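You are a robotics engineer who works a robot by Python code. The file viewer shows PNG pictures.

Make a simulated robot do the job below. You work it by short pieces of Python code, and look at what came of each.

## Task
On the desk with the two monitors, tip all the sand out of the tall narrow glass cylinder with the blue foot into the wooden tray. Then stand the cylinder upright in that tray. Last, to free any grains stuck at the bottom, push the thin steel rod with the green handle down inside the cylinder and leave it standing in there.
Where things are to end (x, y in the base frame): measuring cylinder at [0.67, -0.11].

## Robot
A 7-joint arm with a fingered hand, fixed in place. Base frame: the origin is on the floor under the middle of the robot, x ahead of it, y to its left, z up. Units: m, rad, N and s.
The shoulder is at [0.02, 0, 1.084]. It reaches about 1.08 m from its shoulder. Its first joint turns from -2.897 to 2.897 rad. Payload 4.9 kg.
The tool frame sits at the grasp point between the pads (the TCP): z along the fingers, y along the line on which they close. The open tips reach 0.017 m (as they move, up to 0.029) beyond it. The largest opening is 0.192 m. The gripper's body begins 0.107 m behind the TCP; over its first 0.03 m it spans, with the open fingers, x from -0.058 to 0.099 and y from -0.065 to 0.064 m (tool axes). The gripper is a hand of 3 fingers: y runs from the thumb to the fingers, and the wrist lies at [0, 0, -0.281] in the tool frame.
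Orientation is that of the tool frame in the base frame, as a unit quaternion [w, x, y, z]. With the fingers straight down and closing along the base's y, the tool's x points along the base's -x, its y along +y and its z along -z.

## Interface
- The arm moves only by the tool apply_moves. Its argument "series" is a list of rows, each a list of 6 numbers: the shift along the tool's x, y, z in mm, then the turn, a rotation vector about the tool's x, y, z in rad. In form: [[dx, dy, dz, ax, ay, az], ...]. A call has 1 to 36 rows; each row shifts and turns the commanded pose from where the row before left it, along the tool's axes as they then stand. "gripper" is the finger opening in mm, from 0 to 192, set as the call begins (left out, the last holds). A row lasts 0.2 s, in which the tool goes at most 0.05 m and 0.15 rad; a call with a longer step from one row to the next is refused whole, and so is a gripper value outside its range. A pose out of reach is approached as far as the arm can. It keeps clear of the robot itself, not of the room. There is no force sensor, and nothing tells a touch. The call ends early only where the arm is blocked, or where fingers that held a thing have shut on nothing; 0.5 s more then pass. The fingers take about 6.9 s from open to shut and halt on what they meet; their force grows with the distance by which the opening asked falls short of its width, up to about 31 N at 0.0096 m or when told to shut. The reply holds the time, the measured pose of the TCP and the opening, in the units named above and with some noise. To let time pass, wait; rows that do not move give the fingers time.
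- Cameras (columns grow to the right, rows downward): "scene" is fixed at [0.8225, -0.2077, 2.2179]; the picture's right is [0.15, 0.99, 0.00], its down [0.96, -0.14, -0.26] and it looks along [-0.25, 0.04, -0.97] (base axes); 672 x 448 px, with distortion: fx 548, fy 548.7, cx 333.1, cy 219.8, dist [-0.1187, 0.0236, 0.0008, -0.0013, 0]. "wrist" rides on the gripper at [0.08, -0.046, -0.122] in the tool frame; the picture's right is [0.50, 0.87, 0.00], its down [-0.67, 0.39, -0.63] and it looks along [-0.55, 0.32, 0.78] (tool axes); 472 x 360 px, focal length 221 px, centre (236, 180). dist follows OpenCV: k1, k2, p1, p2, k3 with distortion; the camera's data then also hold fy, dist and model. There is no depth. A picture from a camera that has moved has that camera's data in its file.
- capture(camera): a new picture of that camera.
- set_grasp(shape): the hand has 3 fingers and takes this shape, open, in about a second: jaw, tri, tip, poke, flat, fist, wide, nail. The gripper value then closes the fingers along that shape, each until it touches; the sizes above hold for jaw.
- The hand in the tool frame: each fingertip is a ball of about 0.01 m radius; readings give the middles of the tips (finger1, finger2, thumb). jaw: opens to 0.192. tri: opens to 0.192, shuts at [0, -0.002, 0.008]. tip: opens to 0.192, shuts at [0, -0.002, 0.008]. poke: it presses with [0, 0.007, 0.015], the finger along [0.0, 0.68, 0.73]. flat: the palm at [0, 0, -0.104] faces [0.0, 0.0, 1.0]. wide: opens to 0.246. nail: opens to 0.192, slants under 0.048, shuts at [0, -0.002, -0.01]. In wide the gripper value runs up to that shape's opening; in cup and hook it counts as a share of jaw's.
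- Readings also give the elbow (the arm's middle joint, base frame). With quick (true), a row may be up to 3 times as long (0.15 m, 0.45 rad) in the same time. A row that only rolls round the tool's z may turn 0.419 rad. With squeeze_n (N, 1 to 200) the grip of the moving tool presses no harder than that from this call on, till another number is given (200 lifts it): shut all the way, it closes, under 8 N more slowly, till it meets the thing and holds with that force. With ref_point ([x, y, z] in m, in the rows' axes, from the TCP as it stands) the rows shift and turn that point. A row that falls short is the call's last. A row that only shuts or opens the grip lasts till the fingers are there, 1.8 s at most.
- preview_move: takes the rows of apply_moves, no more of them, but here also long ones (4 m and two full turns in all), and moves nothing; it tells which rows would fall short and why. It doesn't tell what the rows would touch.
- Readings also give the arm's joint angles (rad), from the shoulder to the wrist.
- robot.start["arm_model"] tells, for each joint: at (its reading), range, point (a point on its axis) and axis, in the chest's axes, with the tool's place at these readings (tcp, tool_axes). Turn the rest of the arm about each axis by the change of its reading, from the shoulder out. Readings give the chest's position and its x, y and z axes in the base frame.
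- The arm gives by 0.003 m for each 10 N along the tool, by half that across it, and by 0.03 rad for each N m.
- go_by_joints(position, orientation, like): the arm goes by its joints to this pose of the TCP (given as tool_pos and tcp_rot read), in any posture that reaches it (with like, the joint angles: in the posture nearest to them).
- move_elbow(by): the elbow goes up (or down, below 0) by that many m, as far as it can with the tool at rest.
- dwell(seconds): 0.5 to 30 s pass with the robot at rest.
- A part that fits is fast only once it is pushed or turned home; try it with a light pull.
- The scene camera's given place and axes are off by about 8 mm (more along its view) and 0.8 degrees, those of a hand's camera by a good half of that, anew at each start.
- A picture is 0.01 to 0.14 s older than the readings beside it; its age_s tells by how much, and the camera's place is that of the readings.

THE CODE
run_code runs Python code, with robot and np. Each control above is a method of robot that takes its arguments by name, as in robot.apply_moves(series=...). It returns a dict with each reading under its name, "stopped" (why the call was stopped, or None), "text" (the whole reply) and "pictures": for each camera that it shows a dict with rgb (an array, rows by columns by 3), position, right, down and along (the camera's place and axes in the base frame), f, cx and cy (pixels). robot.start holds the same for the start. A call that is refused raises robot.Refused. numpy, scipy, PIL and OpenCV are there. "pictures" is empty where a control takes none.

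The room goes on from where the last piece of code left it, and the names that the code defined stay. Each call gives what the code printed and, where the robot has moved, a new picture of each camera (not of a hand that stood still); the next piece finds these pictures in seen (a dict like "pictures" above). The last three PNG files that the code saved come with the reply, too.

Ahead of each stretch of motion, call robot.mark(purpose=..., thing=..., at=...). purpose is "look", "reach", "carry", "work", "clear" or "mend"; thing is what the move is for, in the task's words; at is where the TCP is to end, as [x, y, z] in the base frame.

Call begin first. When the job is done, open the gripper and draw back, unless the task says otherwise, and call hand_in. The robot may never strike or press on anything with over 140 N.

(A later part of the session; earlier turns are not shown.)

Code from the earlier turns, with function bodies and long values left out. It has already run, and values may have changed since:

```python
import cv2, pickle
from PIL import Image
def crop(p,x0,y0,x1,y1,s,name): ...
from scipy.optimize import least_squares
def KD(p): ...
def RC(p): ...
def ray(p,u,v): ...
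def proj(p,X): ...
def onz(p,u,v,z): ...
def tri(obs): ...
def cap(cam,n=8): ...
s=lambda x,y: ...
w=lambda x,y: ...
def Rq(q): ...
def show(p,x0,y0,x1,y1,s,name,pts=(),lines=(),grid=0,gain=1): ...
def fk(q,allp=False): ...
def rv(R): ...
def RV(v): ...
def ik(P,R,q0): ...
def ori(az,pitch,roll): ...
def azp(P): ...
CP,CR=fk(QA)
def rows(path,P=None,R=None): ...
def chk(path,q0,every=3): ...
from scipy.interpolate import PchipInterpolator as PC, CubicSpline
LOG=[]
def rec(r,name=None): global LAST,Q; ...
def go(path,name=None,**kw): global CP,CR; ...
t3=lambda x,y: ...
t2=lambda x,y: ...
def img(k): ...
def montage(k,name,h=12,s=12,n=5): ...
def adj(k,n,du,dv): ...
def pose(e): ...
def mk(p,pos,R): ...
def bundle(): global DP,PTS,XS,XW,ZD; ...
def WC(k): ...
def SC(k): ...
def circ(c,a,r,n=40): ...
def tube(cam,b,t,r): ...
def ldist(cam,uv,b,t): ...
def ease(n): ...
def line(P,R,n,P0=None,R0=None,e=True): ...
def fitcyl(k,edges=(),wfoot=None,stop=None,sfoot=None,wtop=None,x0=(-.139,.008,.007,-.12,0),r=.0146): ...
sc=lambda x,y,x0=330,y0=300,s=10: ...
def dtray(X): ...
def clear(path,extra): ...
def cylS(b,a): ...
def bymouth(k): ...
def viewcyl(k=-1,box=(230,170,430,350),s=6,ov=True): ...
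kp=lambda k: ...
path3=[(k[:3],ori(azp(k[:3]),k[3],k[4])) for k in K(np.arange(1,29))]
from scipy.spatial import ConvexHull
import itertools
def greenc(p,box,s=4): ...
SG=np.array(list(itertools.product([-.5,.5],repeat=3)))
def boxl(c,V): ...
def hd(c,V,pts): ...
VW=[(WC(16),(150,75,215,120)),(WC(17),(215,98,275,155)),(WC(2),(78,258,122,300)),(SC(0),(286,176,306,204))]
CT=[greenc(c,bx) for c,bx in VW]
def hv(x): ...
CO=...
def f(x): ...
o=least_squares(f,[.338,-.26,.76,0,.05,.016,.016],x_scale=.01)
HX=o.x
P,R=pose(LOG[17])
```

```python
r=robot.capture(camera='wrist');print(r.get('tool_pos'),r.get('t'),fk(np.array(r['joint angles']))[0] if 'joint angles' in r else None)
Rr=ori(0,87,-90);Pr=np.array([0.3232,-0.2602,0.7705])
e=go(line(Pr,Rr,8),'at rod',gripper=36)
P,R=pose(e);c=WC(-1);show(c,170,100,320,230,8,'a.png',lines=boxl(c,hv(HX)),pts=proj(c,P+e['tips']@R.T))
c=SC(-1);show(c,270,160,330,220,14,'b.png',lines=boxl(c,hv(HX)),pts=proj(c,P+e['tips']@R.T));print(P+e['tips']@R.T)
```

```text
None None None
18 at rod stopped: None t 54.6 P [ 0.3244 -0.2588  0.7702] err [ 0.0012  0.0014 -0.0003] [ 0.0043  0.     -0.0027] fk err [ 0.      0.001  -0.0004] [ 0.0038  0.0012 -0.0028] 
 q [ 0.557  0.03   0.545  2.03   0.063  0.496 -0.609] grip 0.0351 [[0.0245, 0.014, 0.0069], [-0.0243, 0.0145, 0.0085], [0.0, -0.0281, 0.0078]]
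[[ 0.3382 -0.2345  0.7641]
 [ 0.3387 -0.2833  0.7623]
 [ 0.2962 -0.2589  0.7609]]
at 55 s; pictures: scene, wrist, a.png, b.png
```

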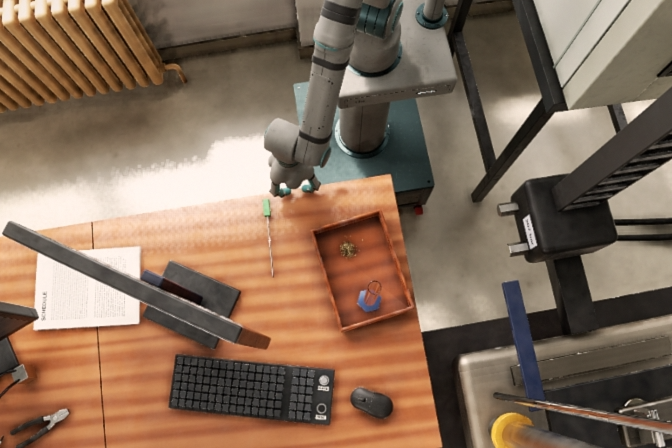

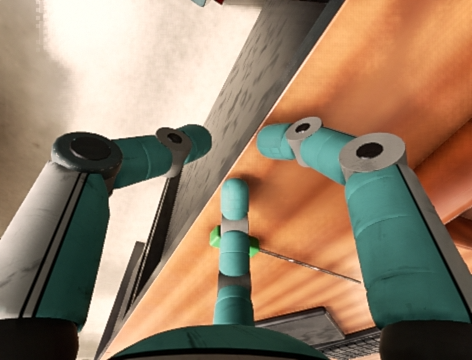

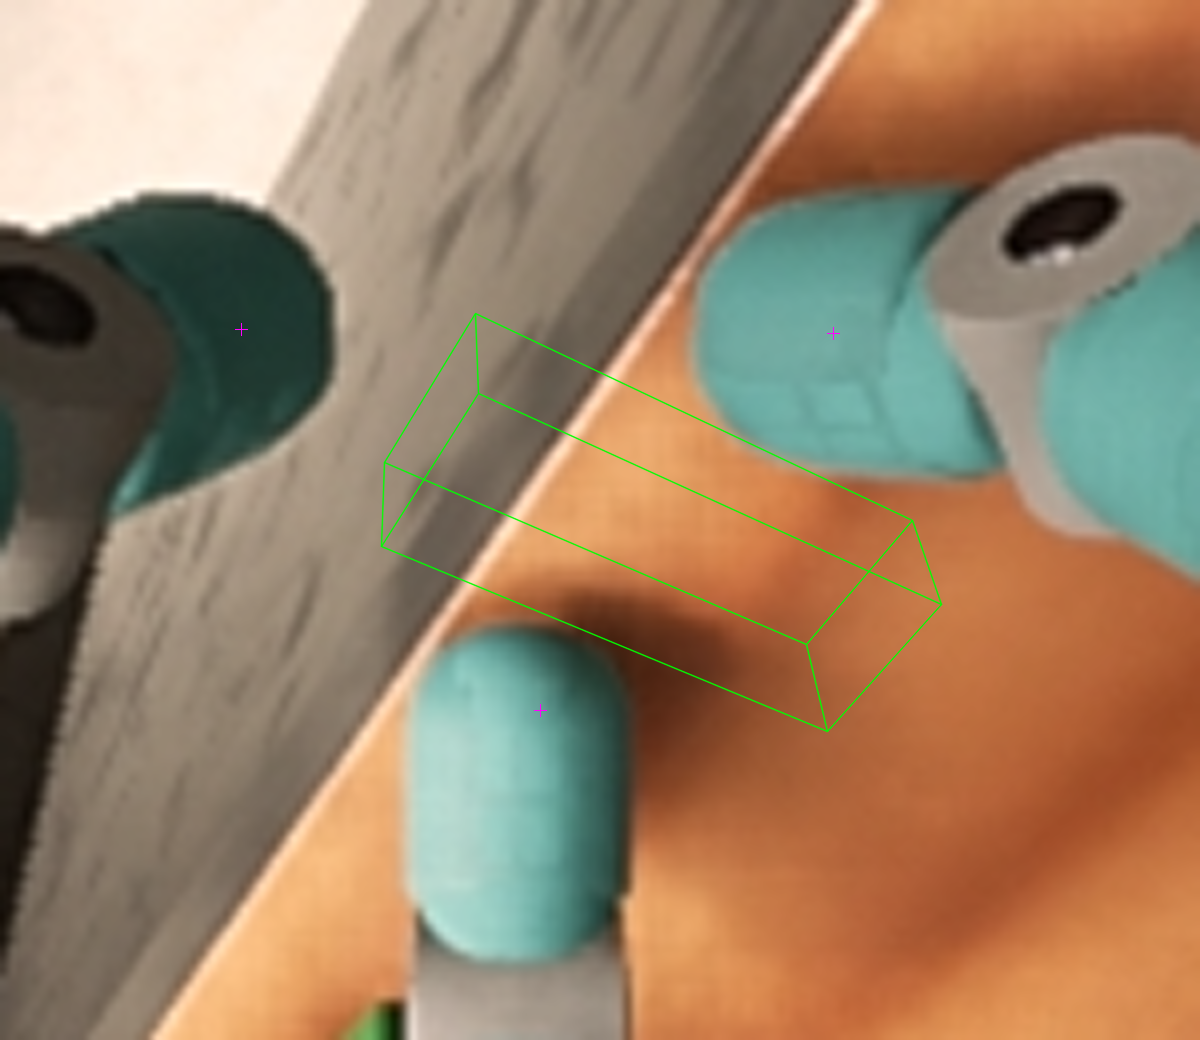

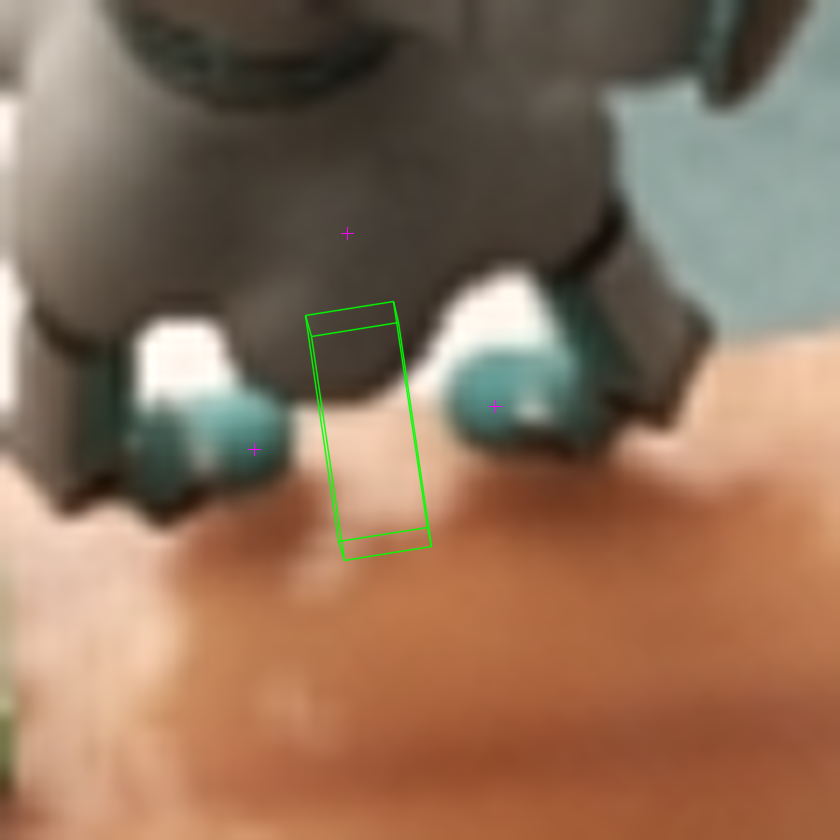

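```python
s=robot.capture(camera='scene')['pictures']['scene']
d=np.abs(s['rgb'].astype(float)-LOG[17]['S']['rgb']).max(2)
d2=np.abs(s['rgb'].astype(float)-LOG[18]['S']['rgb']).max(2);print((d2>40).sum())
Image.fromarray(np.clip(d*3,0,255).astype(np.uint8)).save('c.png')
show(SC(18),250,190,290,285,11,'a.png')
show(WC(18),195,205,375,300,7,'b.png')
for z in(.748,.752,.756): print(z,[onz(WC(18),*sc(*u,170,100,8),z)[:2].round(4).tolist() for u in[(868,0),(600,380),(152,1035)]])
```

```text
0
0.748 [[0.3305, -0.2144], [0.3299, -0.2555], [0.3299, -0.3661]]
0.752 [[0.3289, -0.2136], [0.3283, -0.2535], [0.3283, -0.361]]
0.756 [[0.3273, -0.2128], [0.3268, -0.2515], [0.3268, -0.3559]]
at 55 s; pictures: c.png, a.png, b.png
```

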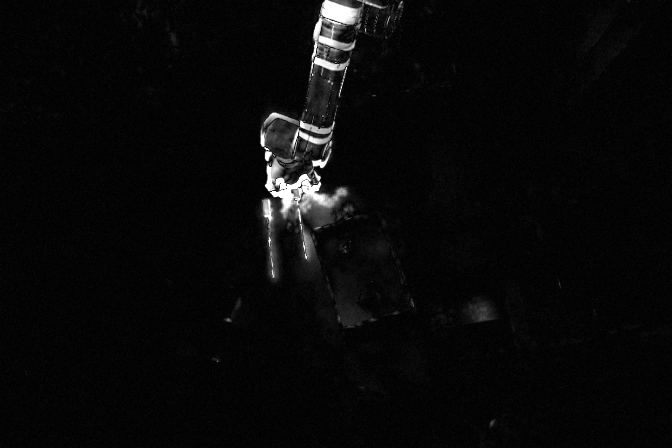

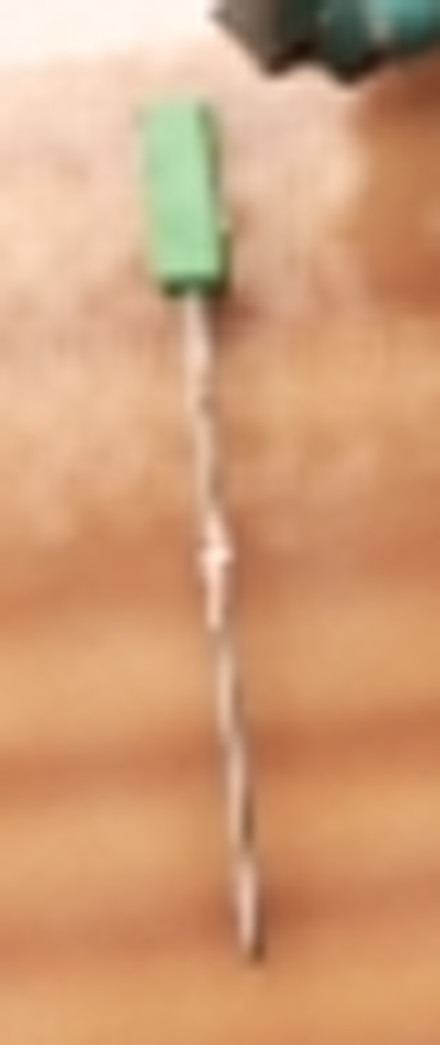

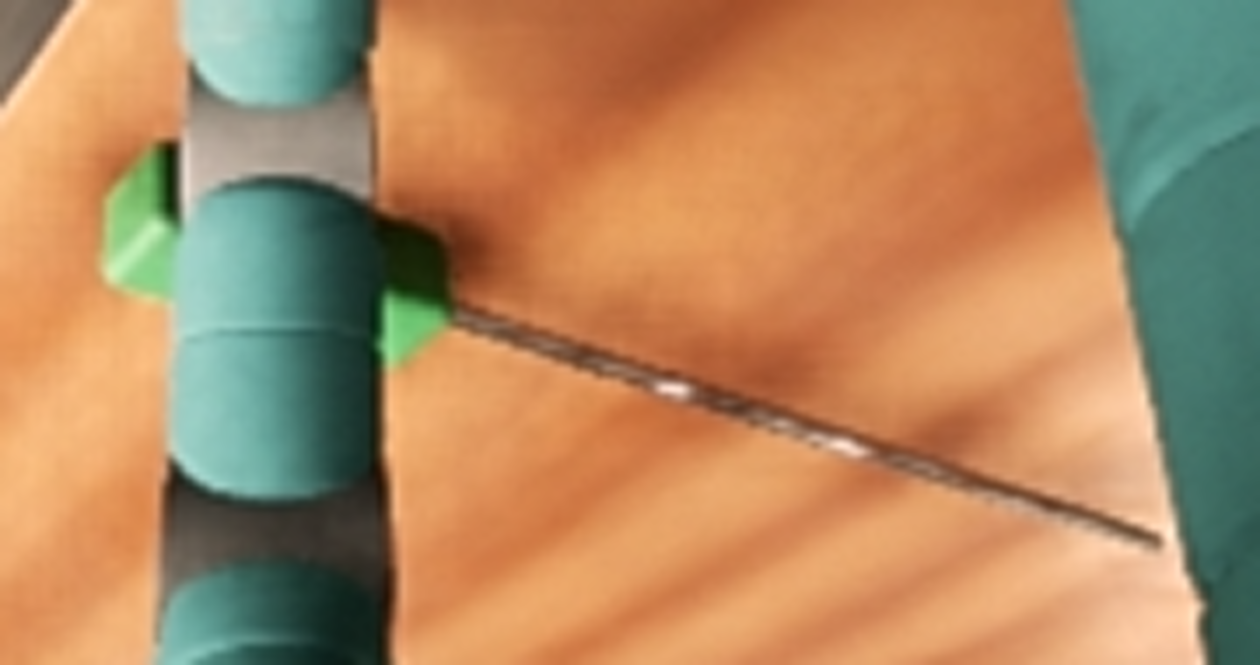

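```python
c=WC(18);s=SC(18)
CO=[((-1,1,-1),160,138),((-1,1,1),167,212),((-1,-1,1),103,280),((-1,-1,-1),105,195),((1,1,-1),440,228),((1,1,1),458,308),((1,-1,1),395,370)]
SO=[((-1,1,1),206,96),((-1,-1,1),138,102),((1,1,1),222,272),((1,-1,1),154,280)]
print('tip',*tri([(c,*sc(1162,546,195,205,7)),(s,*sc(251,962,250,190,11))]))
for z in (.756,.76):print(onz(c,*sc(1162,546,195,205,7),z),onz(s,*sc(251,962,250,190,11),z))
print('root',onz(c,*sc(460,316,195,205,7),.7595),onz(s,*sc(193,298,250,190,11),.7595))
def f(x):
    X=lambda sg:x[:3]+RV([0,0,x[3]])@(np.array(sg)*x[4:7]/2)
    return np.concatenate([proj(c,X(sg))[0]-sc(u,w,195,205,7) for sg,u,w in CO]+[proj(s,X(sg))[0]-sc(u,w,250,190,11) for sg,u,w in SO]+[[(x[3]+.045)/.005,(x[2]-x[6]/2-.753)/.001]])
o=least_squares(f,[.37,-.35,.76,0,.05,.016,.016],x_scale=.01);print(o.x,o.fun.round(1));HX=o.x
```

```text
tip [ 0.5696 -0.3556  0.7617] [0.0006, 0.0006]
[ 0.5827 -0.3625  0.756 ] [ 0.5683 -0.3568  0.756 ]
[ 0.5735 -0.3572  0.76  ] [ 0.569  -0.3563  0.76  ]
root [ 0.4065 -0.351   0.7595] [ 0.4003 -0.3493  0.7595]
[ 0.3736 -0.3483  0.76   -0.0442  0.048   0.0168  0.0136] [ 0.7 -0.9 -0.6  0.3 -0.  -0.2  0.4  0.2  0.6  0.4 -0.3  0.5 -0.8 -0.4 -0.  -0.3  0.1 -0.1 -0.1  0.4  0.   0.3  0.2  0.2]
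at 55 s; pictures: none, as the robot has not moved
```

```python
robot.mark(purpose='mend',thing='steel rod with the green handle',at=[0.3596,-0.3477,0.7705])
K=PC([0,3,6,9],[[*CP,0,87,-90],[0.328,-0.272,0.797,-.4,87.6,-90],[0.352,-0.329,0.805,-1.8,89.4,-90],[0.3594,-0.3477,0.794,-2.3,90,-90]])
e=go([kp(k) for k in K(9*ease(10))],'over rod2')
P,R=pose(e);c=WC(-1);show(c,170,100,320,230,8,'a.png',lines=boxl(c,hv(HX)),pts=proj(c,P+e['tips']@R.T))
c=SC(-1);show(c,235,175,295,235,14,'b.png',lines=boxl(c,hv(HX)),pts=proj(c,P+e['tips']@R.T));print(P+e['tips']@R.T)
```

```text
19 over rod2 stopped: None t 57.0 P [ 0.361  -0.347   0.7946] err [0.0016 0.0007 0.0006] [-0.0015 -0.0042  0.0034] fk err [0.0019 0.0004 0.0002] [-0.0011 -0.0037  0.0046] 
 q [ 0.654  0.213  0.471  1.77   0.002  0.684 -0.62 ] grip 0.0351 [[0.0245, 0.014, 0.0069], [-0.0243, 0.0145, 0.0085], [0.0, -0.0281, 0.0078]]
[[ 0.3761 -0.3232  0.7875]
 [ 0.3748 -0.372   0.786 ]
 [ 0.3331 -0.3461  0.7865]]
at 57 s; pictures: scene, wrist, a.png, b.png
```

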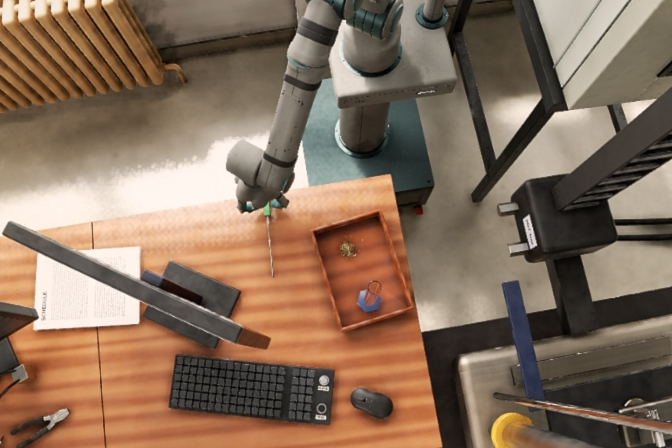

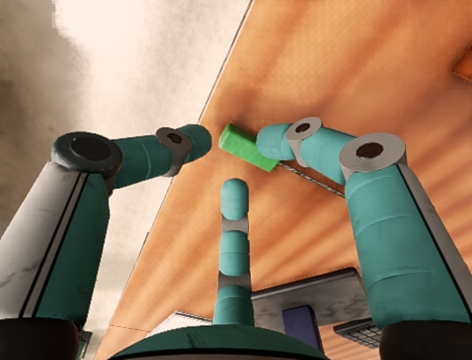

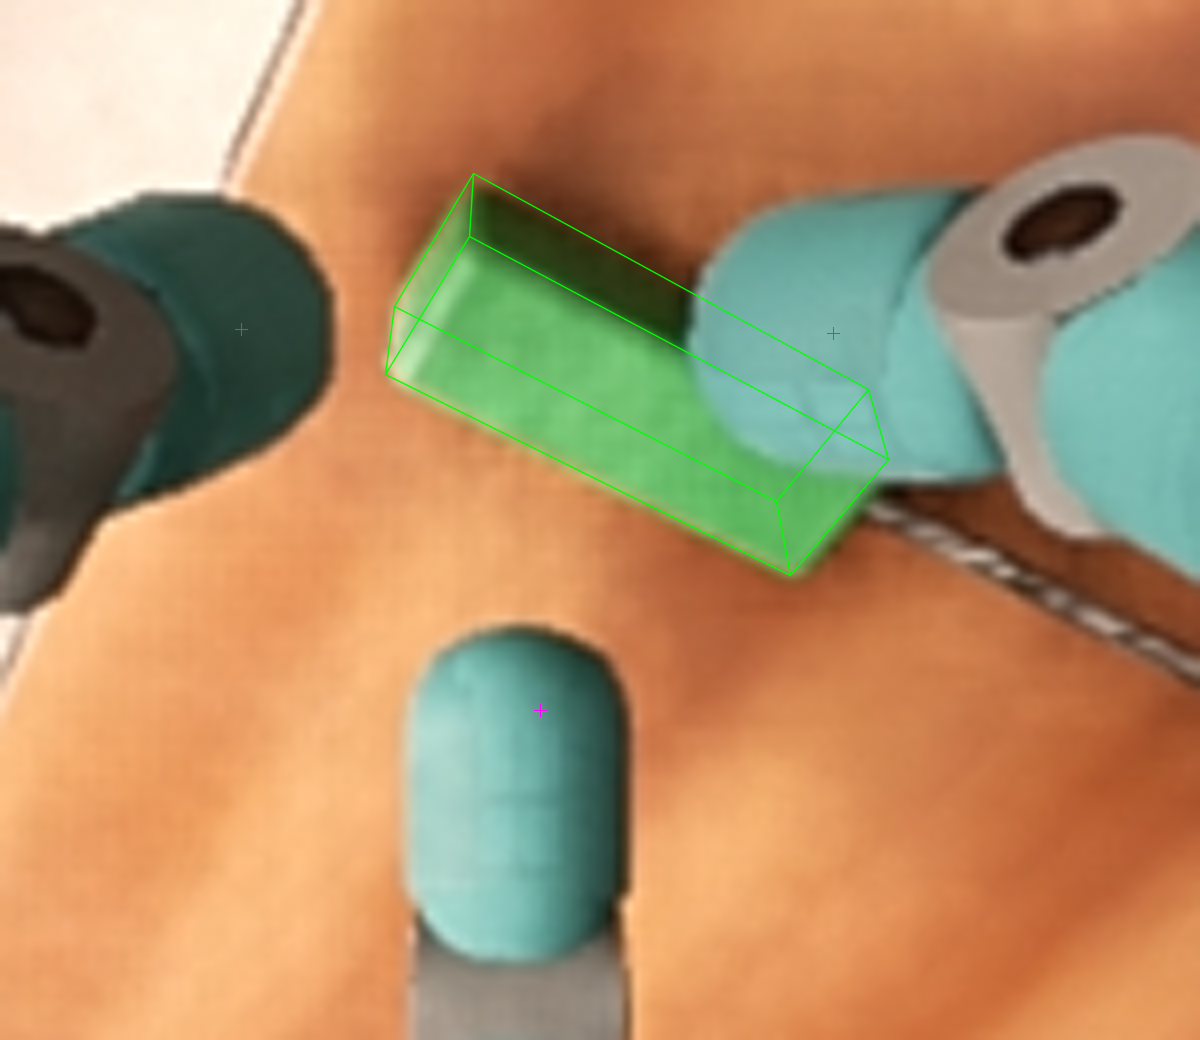

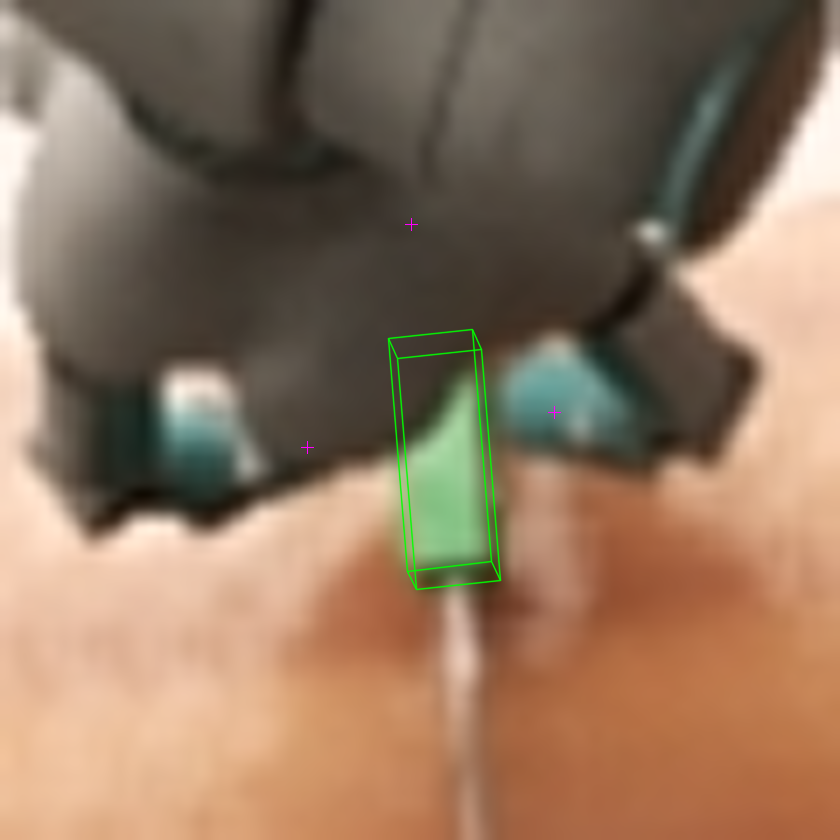

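```python
robot.mark(purpose='reach',thing='steel rod with the green handle',at=[0.3596,-0.3477,0.770])
e=go(line([0.3597,-0.3477,0.7700],CR,5),'at rod2')
P,R=pose(e);c=WC(-1);show(c,170,100,320,230,8,'a.png',lines=boxl(c,hv(HX)),pts=proj(c,P+e['tips']@R.T))
print(P+e['tips']@R.T)
```

```text
20 at rod2 stopped: None t 58.3 P [ 0.3602 -0.3466  0.7689] err [ 0.0005  0.0011 -0.0011] [-0.0001 -0.0028  0.0034] fk err [ 0.0004  0.0014 -0.0001] [ 0.     -0.0021  0.0025] 
 q [ 0.654  0.251  0.494  1.756  0.002  0.639 -0.618] grip 0.0351 [[0.0245, 0.014, 0.0069], [-0.0243, 0.0145, 0.0085], [0.0, -0.0281, 0.0078]]
[[ 0.3751 -0.3225  0.7625]
 [ 0.3738 -0.3713  0.7609]
 [ 0.3321 -0.3454  0.7615]]
at 58 s; pictures: scene, wrist, a.png
```

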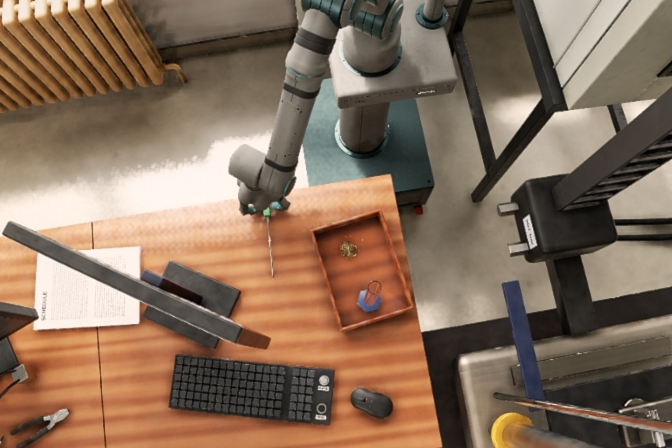

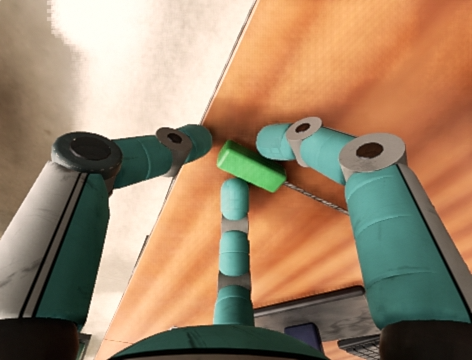

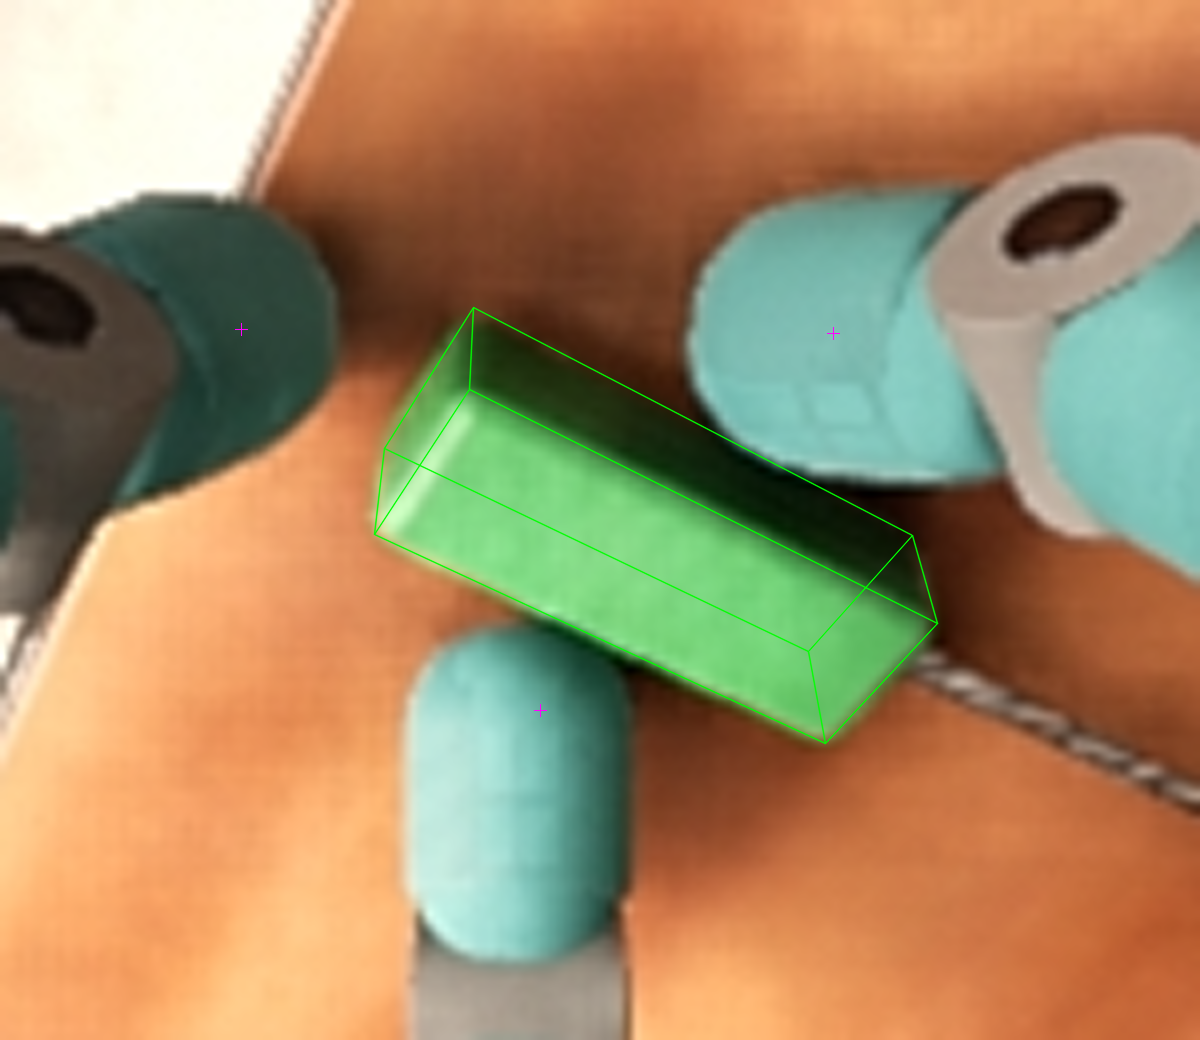

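```python
e=go([(CP,CR)],'grip rod',gripper=0,squeeze_n=12)
P,R=pose(e);c=WC(-1);show(c,170,100,370,240,6,'a.png',lines=boxl(c,hv(HX)),pts=proj(c,P+e['tips']@R.T))
c=SC(-1);show(c,230,180,310,290,9,'b.png',lines=boxl(c,hv(HX)),pts=proj(c,[[0.5696,-0.3556,0.76]]))
```

```text
21 grip rod stopped: None t 59.8 P [ 0.3605 -0.3468  0.7692] err [ 0.0008  0.0009 -0.0008] [-0.0015 -0.0042  0.0034] fk err [ 0.0001  0.0015 -0.0002] [-0.0006 -0.0029  0.0025] 
 q [ 0.654  0.25   0.494  1.758  0.002  0.637 -0.618] grip 0.0169 [[0.0162, 0.0069, 0.0058], [-0.0161, 0.0057, 0.0063], [0.0002, -0.012, 0.0051]]
at 60 s; pictures: scene, wrist, a.png, b.png
```

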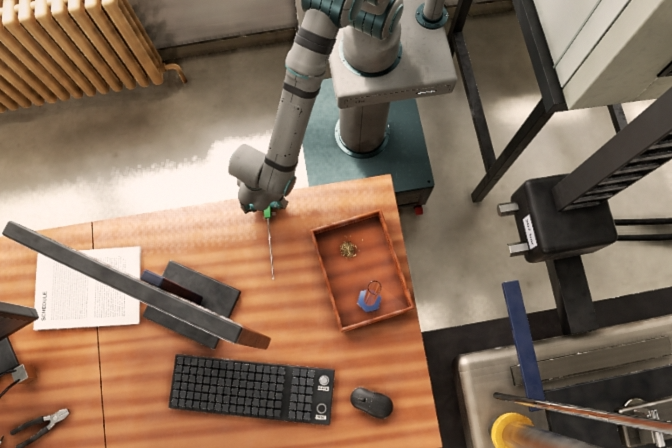

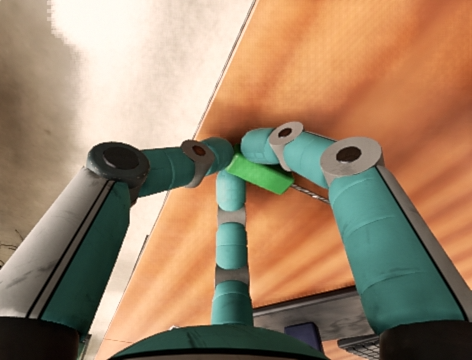

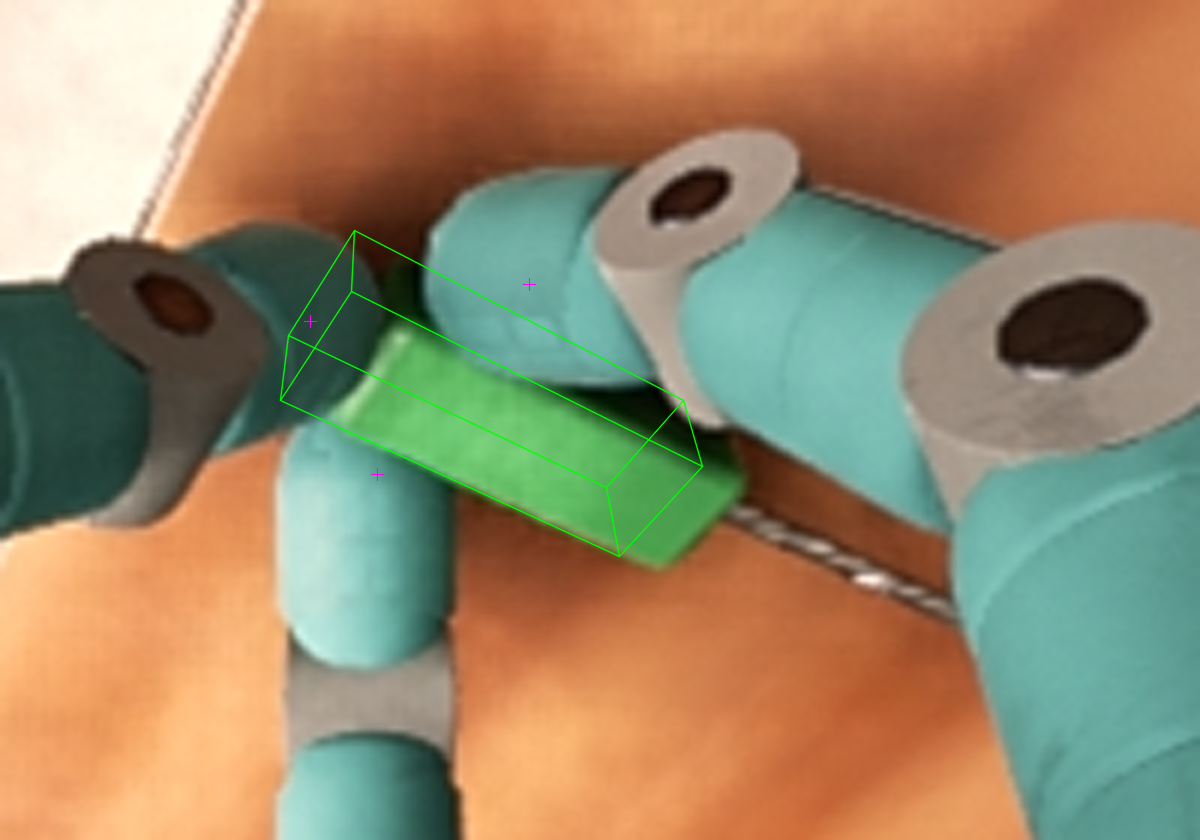

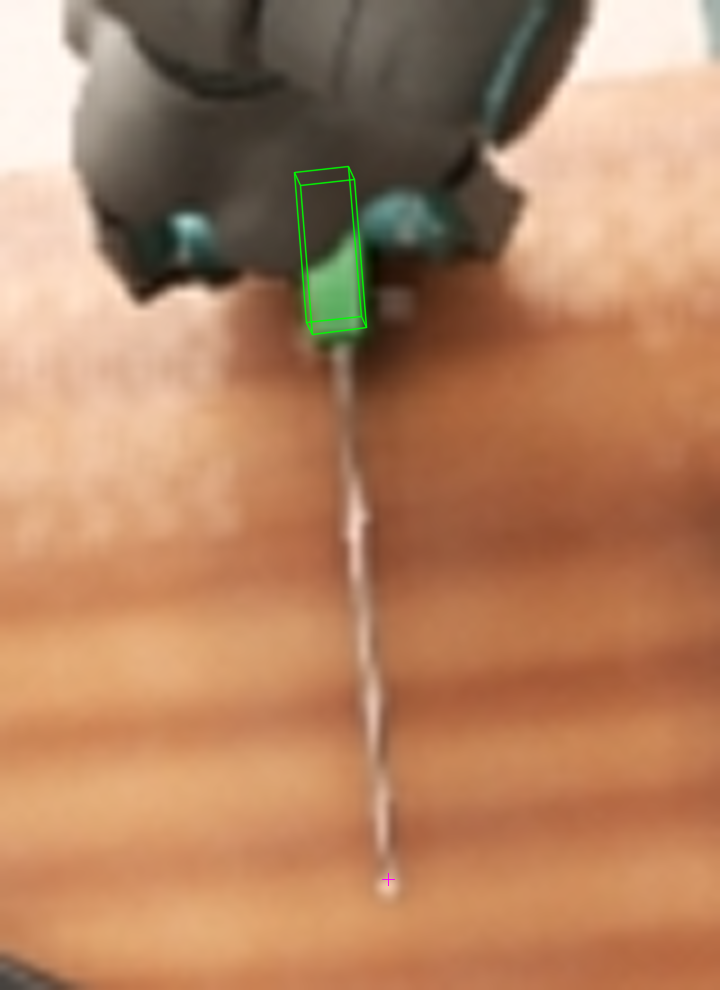

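```python
robot.mark(purpose='carry',thing='steel rod with the green handle',at=[0.665,-0.107,1.245])
e=go(line(CP+[0,0,0.045],CR,7),'lift rod')
P,R=pose(e);c=WC(-1);show(c,170,100,370,240,6,'a.png',pts=proj(c,P+e['tips']@R.T))
c=SC(-1);show(c,230,180,310,290,9,'b.png',pts=proj(c,[[0.5766,-0.3556,0.76],[0.5766,-0.3556,0.805]]))
```

```text
22 lift rod stopped: None t 61.5 P [ 0.3595 -0.3456  0.8163] err [-0.0002  0.0021  0.0013] [-0.0015 -0.0042  0.0034] fk err [0.0001 0.0011 0.0005] [-0.0021 -0.003   0.0041] 
 q [ 0.654  0.173  0.457  1.784  0.     0.724 -0.618] grip 0.0159 [[0.0154, 0.0085, 0.0073], [-0.0146, 0.0065, 0.0072], [0.0, -0.0105, 0.0041]]
at 62 s; pictures: scene, wrist, a.png, b.png
```

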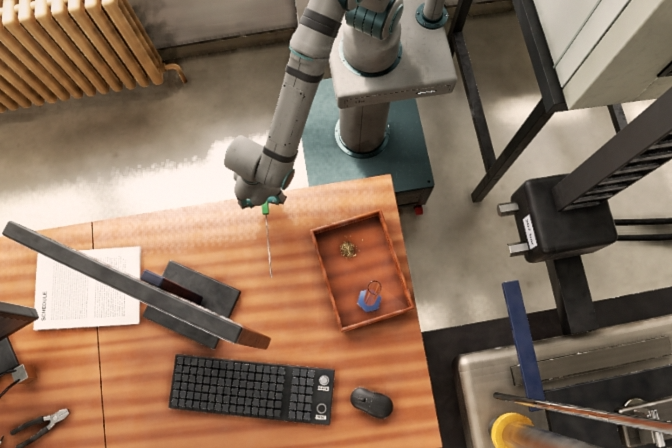

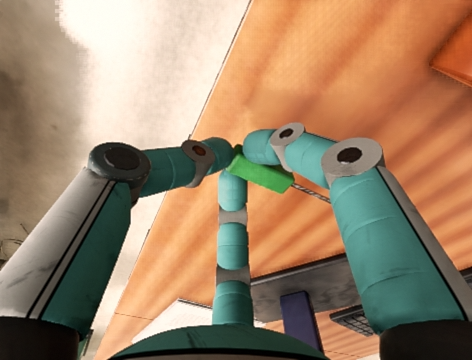

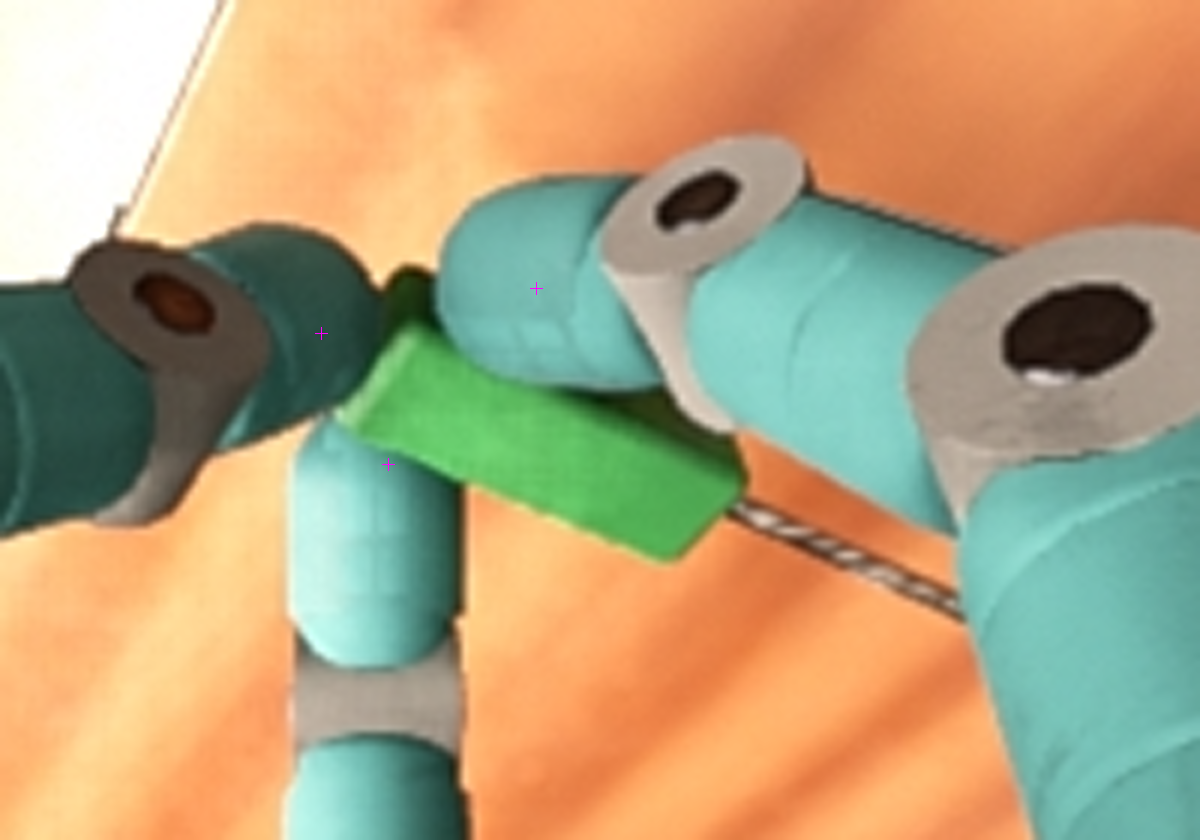

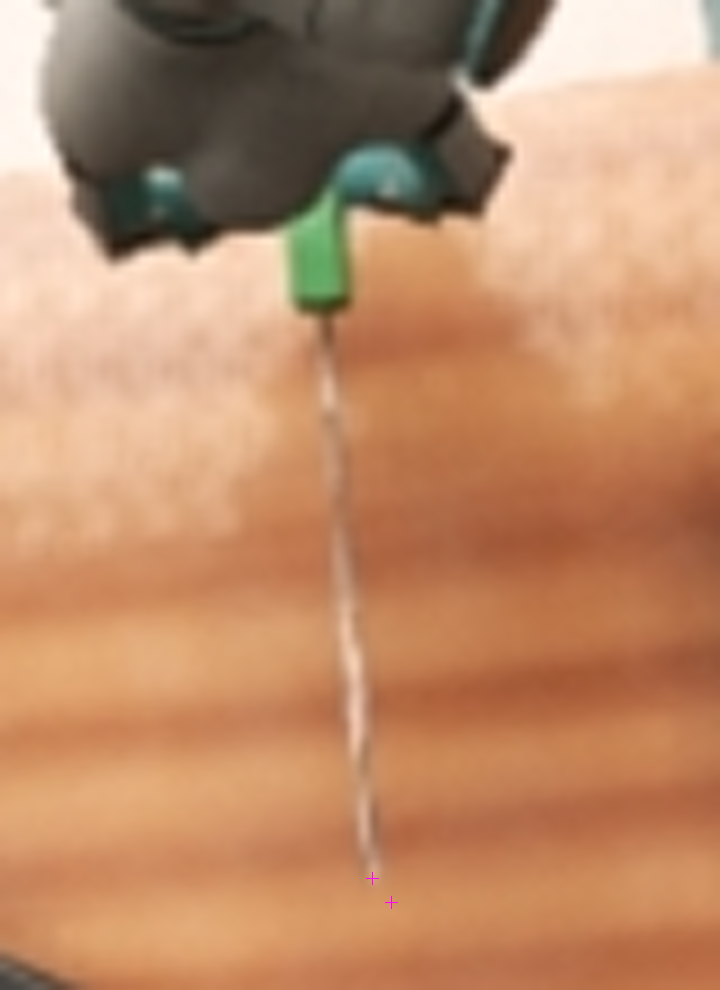

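```python
# cylinder axis from the three standing views
ED=[(14,u) for u in[(735,0),(672,190),(615,360),(540,585),(947,0),(838,230),(765,385),(620,675)]]+[(15,u) for u in[(757,0),(670,150),(575,315),(490,458),(908,0),(800,150),(690,303),(560,482)]]
def f(x):
    B=np.array([*x[:2],.762]);T=B+[0,0,.246]
    return np.r_[[(abs(ldist(WC(k),t3(*u),B,T))-x[2])/.0007 for k,u in ED],(proj(SC(15),T)[0]-sc(447,375,330,250,10))/.4]
o=least_squares(f,[.67,-.11,.0146],x_scale=.01);print(o.x,o.fun.round(1));CY=o.x[:2]
h0=np.array([0.0005,-0.003,0.008]);ra=np.array([0.005,1,0.02]);ra/=np.linalg.norm(ra);RL=0.22
Rf=ori(28,1.1,90);Pf=np.array([*CY,1.033])-Rf@(h0+ra*RL);print(Pf,Rf@ra)
w=rv(Rf@CR.T);print(np.linalg.norm(w))
N=32
KPp=PC([0,1,8,17,25,31,32],[CP,CP+[0,0.001,.008],[0.385,-0.29,0.98],[0.48,-0.20,1.17],[0.60,-0.135,1.25],Pf-[.003,.001,0],Pf])
Ks=PC([0,2,5,25,30,32],[0,0.01,.09,.93,1,1])
path=[(KPp(i),RV(w*float(Ks(i)))@CR) for i in range(1,N+1)]
q=chk(path,Q);print(np.array([p+r@(h0+ra*RL) for p,r in path])[1::2])
dn=line(Pf-[0,0,.22],Rf,6,Pf,Rf);chk(dn,q)
print(robot.preview_move(series=rows(path+dn[2::3]))['text'])
print('neck',*tri([(WC(16),*t3(825,720)),(WC(2),*t3(790,750)),(WC(1),*t3(478,630))]))
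```

```text
[ 0.6703 -0.1106  0.015 ] [-0.2 -0.2  0.1  0.4 -0.5  0.1  0.8 -0.2  1.   0.5 -0.6 -0.7 -0.5 -0.2  0.1  0.1  0.6 -0. ]
[ 0.6623 -0.1131  1.2502] [ 0.0031 -0.004  -1.    ]
2.766262233395391
32 rows; max step 28.6 0.14
2 [ 0.363 -0.338  0.856] [ 0.66  0.14  0.41  1.76  0.05  0.87 -0.59] 0.0 0.0
5 [ 0.375 -0.31   0.931] [ 0.68  0.16  0.31  1.66  0.18  1.19 -0.48] 0.0 0.0
8 [ 0.391 -0.281  1.002] [ 0.72  0.22  0.23  1.52  0.36  1.49 -0.29] 0.0 0.0
11 [ 0.419 -0.25   1.073] [0.78 0.29 0.17 1.42 0.6  1.72 0.01] 0.0 0.0
14 [ 0.455 -0.219  1.137] [0.82 0.29 0.13 1.41 0.89 1.81 0.36] 0.0 0.0
17 [ 0.493 -0.191  1.184] [0.84 0.21 0.13 1.51 1.16 1.74 0.67] 0.0 0.0
20 [ 0.541 -0.163  1.223] [0.81 0.11 0.14 1.64 1.39 1.57 0.92] 0.0 0.0
23 [ 0.587 -0.14   1.248] [0.73 0.04 0.14 1.73 1.55 1.37 1.08] 0.0 0.0
26 [ 0.624 -0.126  1.25 ] [0.66 0.02 0.15 1.77 1.67 1.22 1.14] 0.0 0.0
29 [ 0.654 -0.116  1.25 ] [0.6  0.03 0.15 1.77 1.74 1.11 1.16] 0.0 0.0
31 [ 0.662 -0.113  1.25 ] [0.58 0.04 0.15 1.75 1.75 1.1  1.16] 0.0 0.0
[[ 0.5771 -0.3546  0.8233]
 [ 0.5802 -0.3588  0.8593]
 [ 0.583  -0.3629  0.8998]
 [ 0.5821 -0.3679  0.9321]
 [ 0.5783 -0.3715  0.9549]
 [ 0.5738 -0.3666  0.9744]
 [ 0.5687 -0.3513  0.9893]
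 [ 0.564  -0.3254  0.9988]
 [ 0.5624 -0.2913  1.0038]
 [ 0.5707 -0.2506  1.0137]
 [ 0.5869 -0.2093  1.0259]
 [ 0.6067 -0.1738  1.0341]
 [ 0.6256 -0.1479  1.0339]
 [ 0.645  -0.1257  1.033 ]
 [ 0.6617 -0.1135  1.033 ]
 [ 0.6703 -0.1106  1.033 ]]
6 rows; max step 567.5 2.766
2 [ 0.662 -0.113  1.14 ] [0.6  0.15 0.26 1.78 1.85 1.17 0.9 ] 0.0 0.0
5 [ 0.662 -0.113  1.03 ] [0.61 0.33 0.36 1.73 1.93 1.25 0.66] 0.0 0.0
every row is in reach
fingertips at the last pose, as now bent (base frame): [[0.676, -0.123, 1.022], [0.662, -0.096, 1.023], [0.667, -0.11, 1.041]]
neck [ 0.5999 -0.5581  0.7648] [0.0017, 0.0039, 0.0054]
at 62 s; pictures: scene, wrist
```

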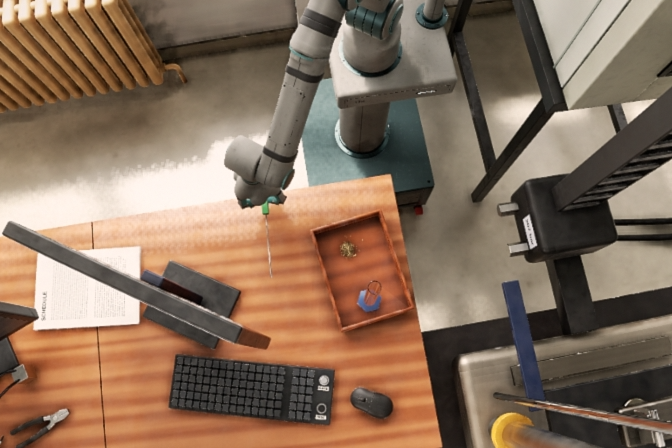

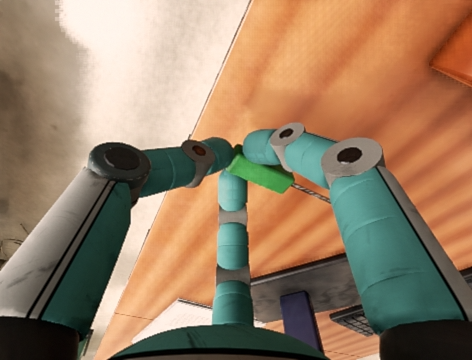

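```python
robot.mark(purpose='carry',thing='steel rod with the green handle',at=Pf.tolist())
e=go(path,'over mouth')
def rodgeom(P,R):
    u=np.cross(ra,[0,0,1.]);u/=np.linalg.norm(u);v=np.cross(u,ra)
    V=h0+ra*.024+(SG*[.0168,.048,.0132])@np.array([u,ra,v])
    return P+V@R.T,P+np.linspace(h0+ra*.048,h0+ra*RL,10)@R.T
def viewrod(k=-1,wb=(200,100,472,330),ws=5,sb=(340,245,410,320),ss=13,ov=True):
    P,R=pose(LOG[k]);V,L=rodgeom(P,R);B=np.array([*CY,.762])
    for c,bx,s_,n in[(WC(k),wb,ws,'a.png'),(SC(k),sb,ss,'b.png')]:
        show(c,*bx,s_,n,lines=(tube(c,B,B+[0,0,.246],.015)+boxl(c,V)+[proj(c,L)]) if ov else ())
    show(SC(k),*sb,ss,'c.png')
viewrod()
```

```text
23 over mouth stopped: None t 68.4 P [ 0.6627 -0.1123  1.2504] err [0.0004 0.0008 0.0002] [-0.0007 -0.0029  0.0023] fk err [0.0001 0.0006 0.0001] [ 0.0013 -0.0002  0.001 ] 
 q [0.581 0.031 0.175 1.735 1.747 1.1   1.164] grip 0.0159 [[0.0154, 0.0085, 0.0073], [-0.0157, 0.0076, 0.0069], [0.0011, -0.012, 0.0064]]
at 68 s; pictures: scene, wrist, a.png, b.png, c.png
```

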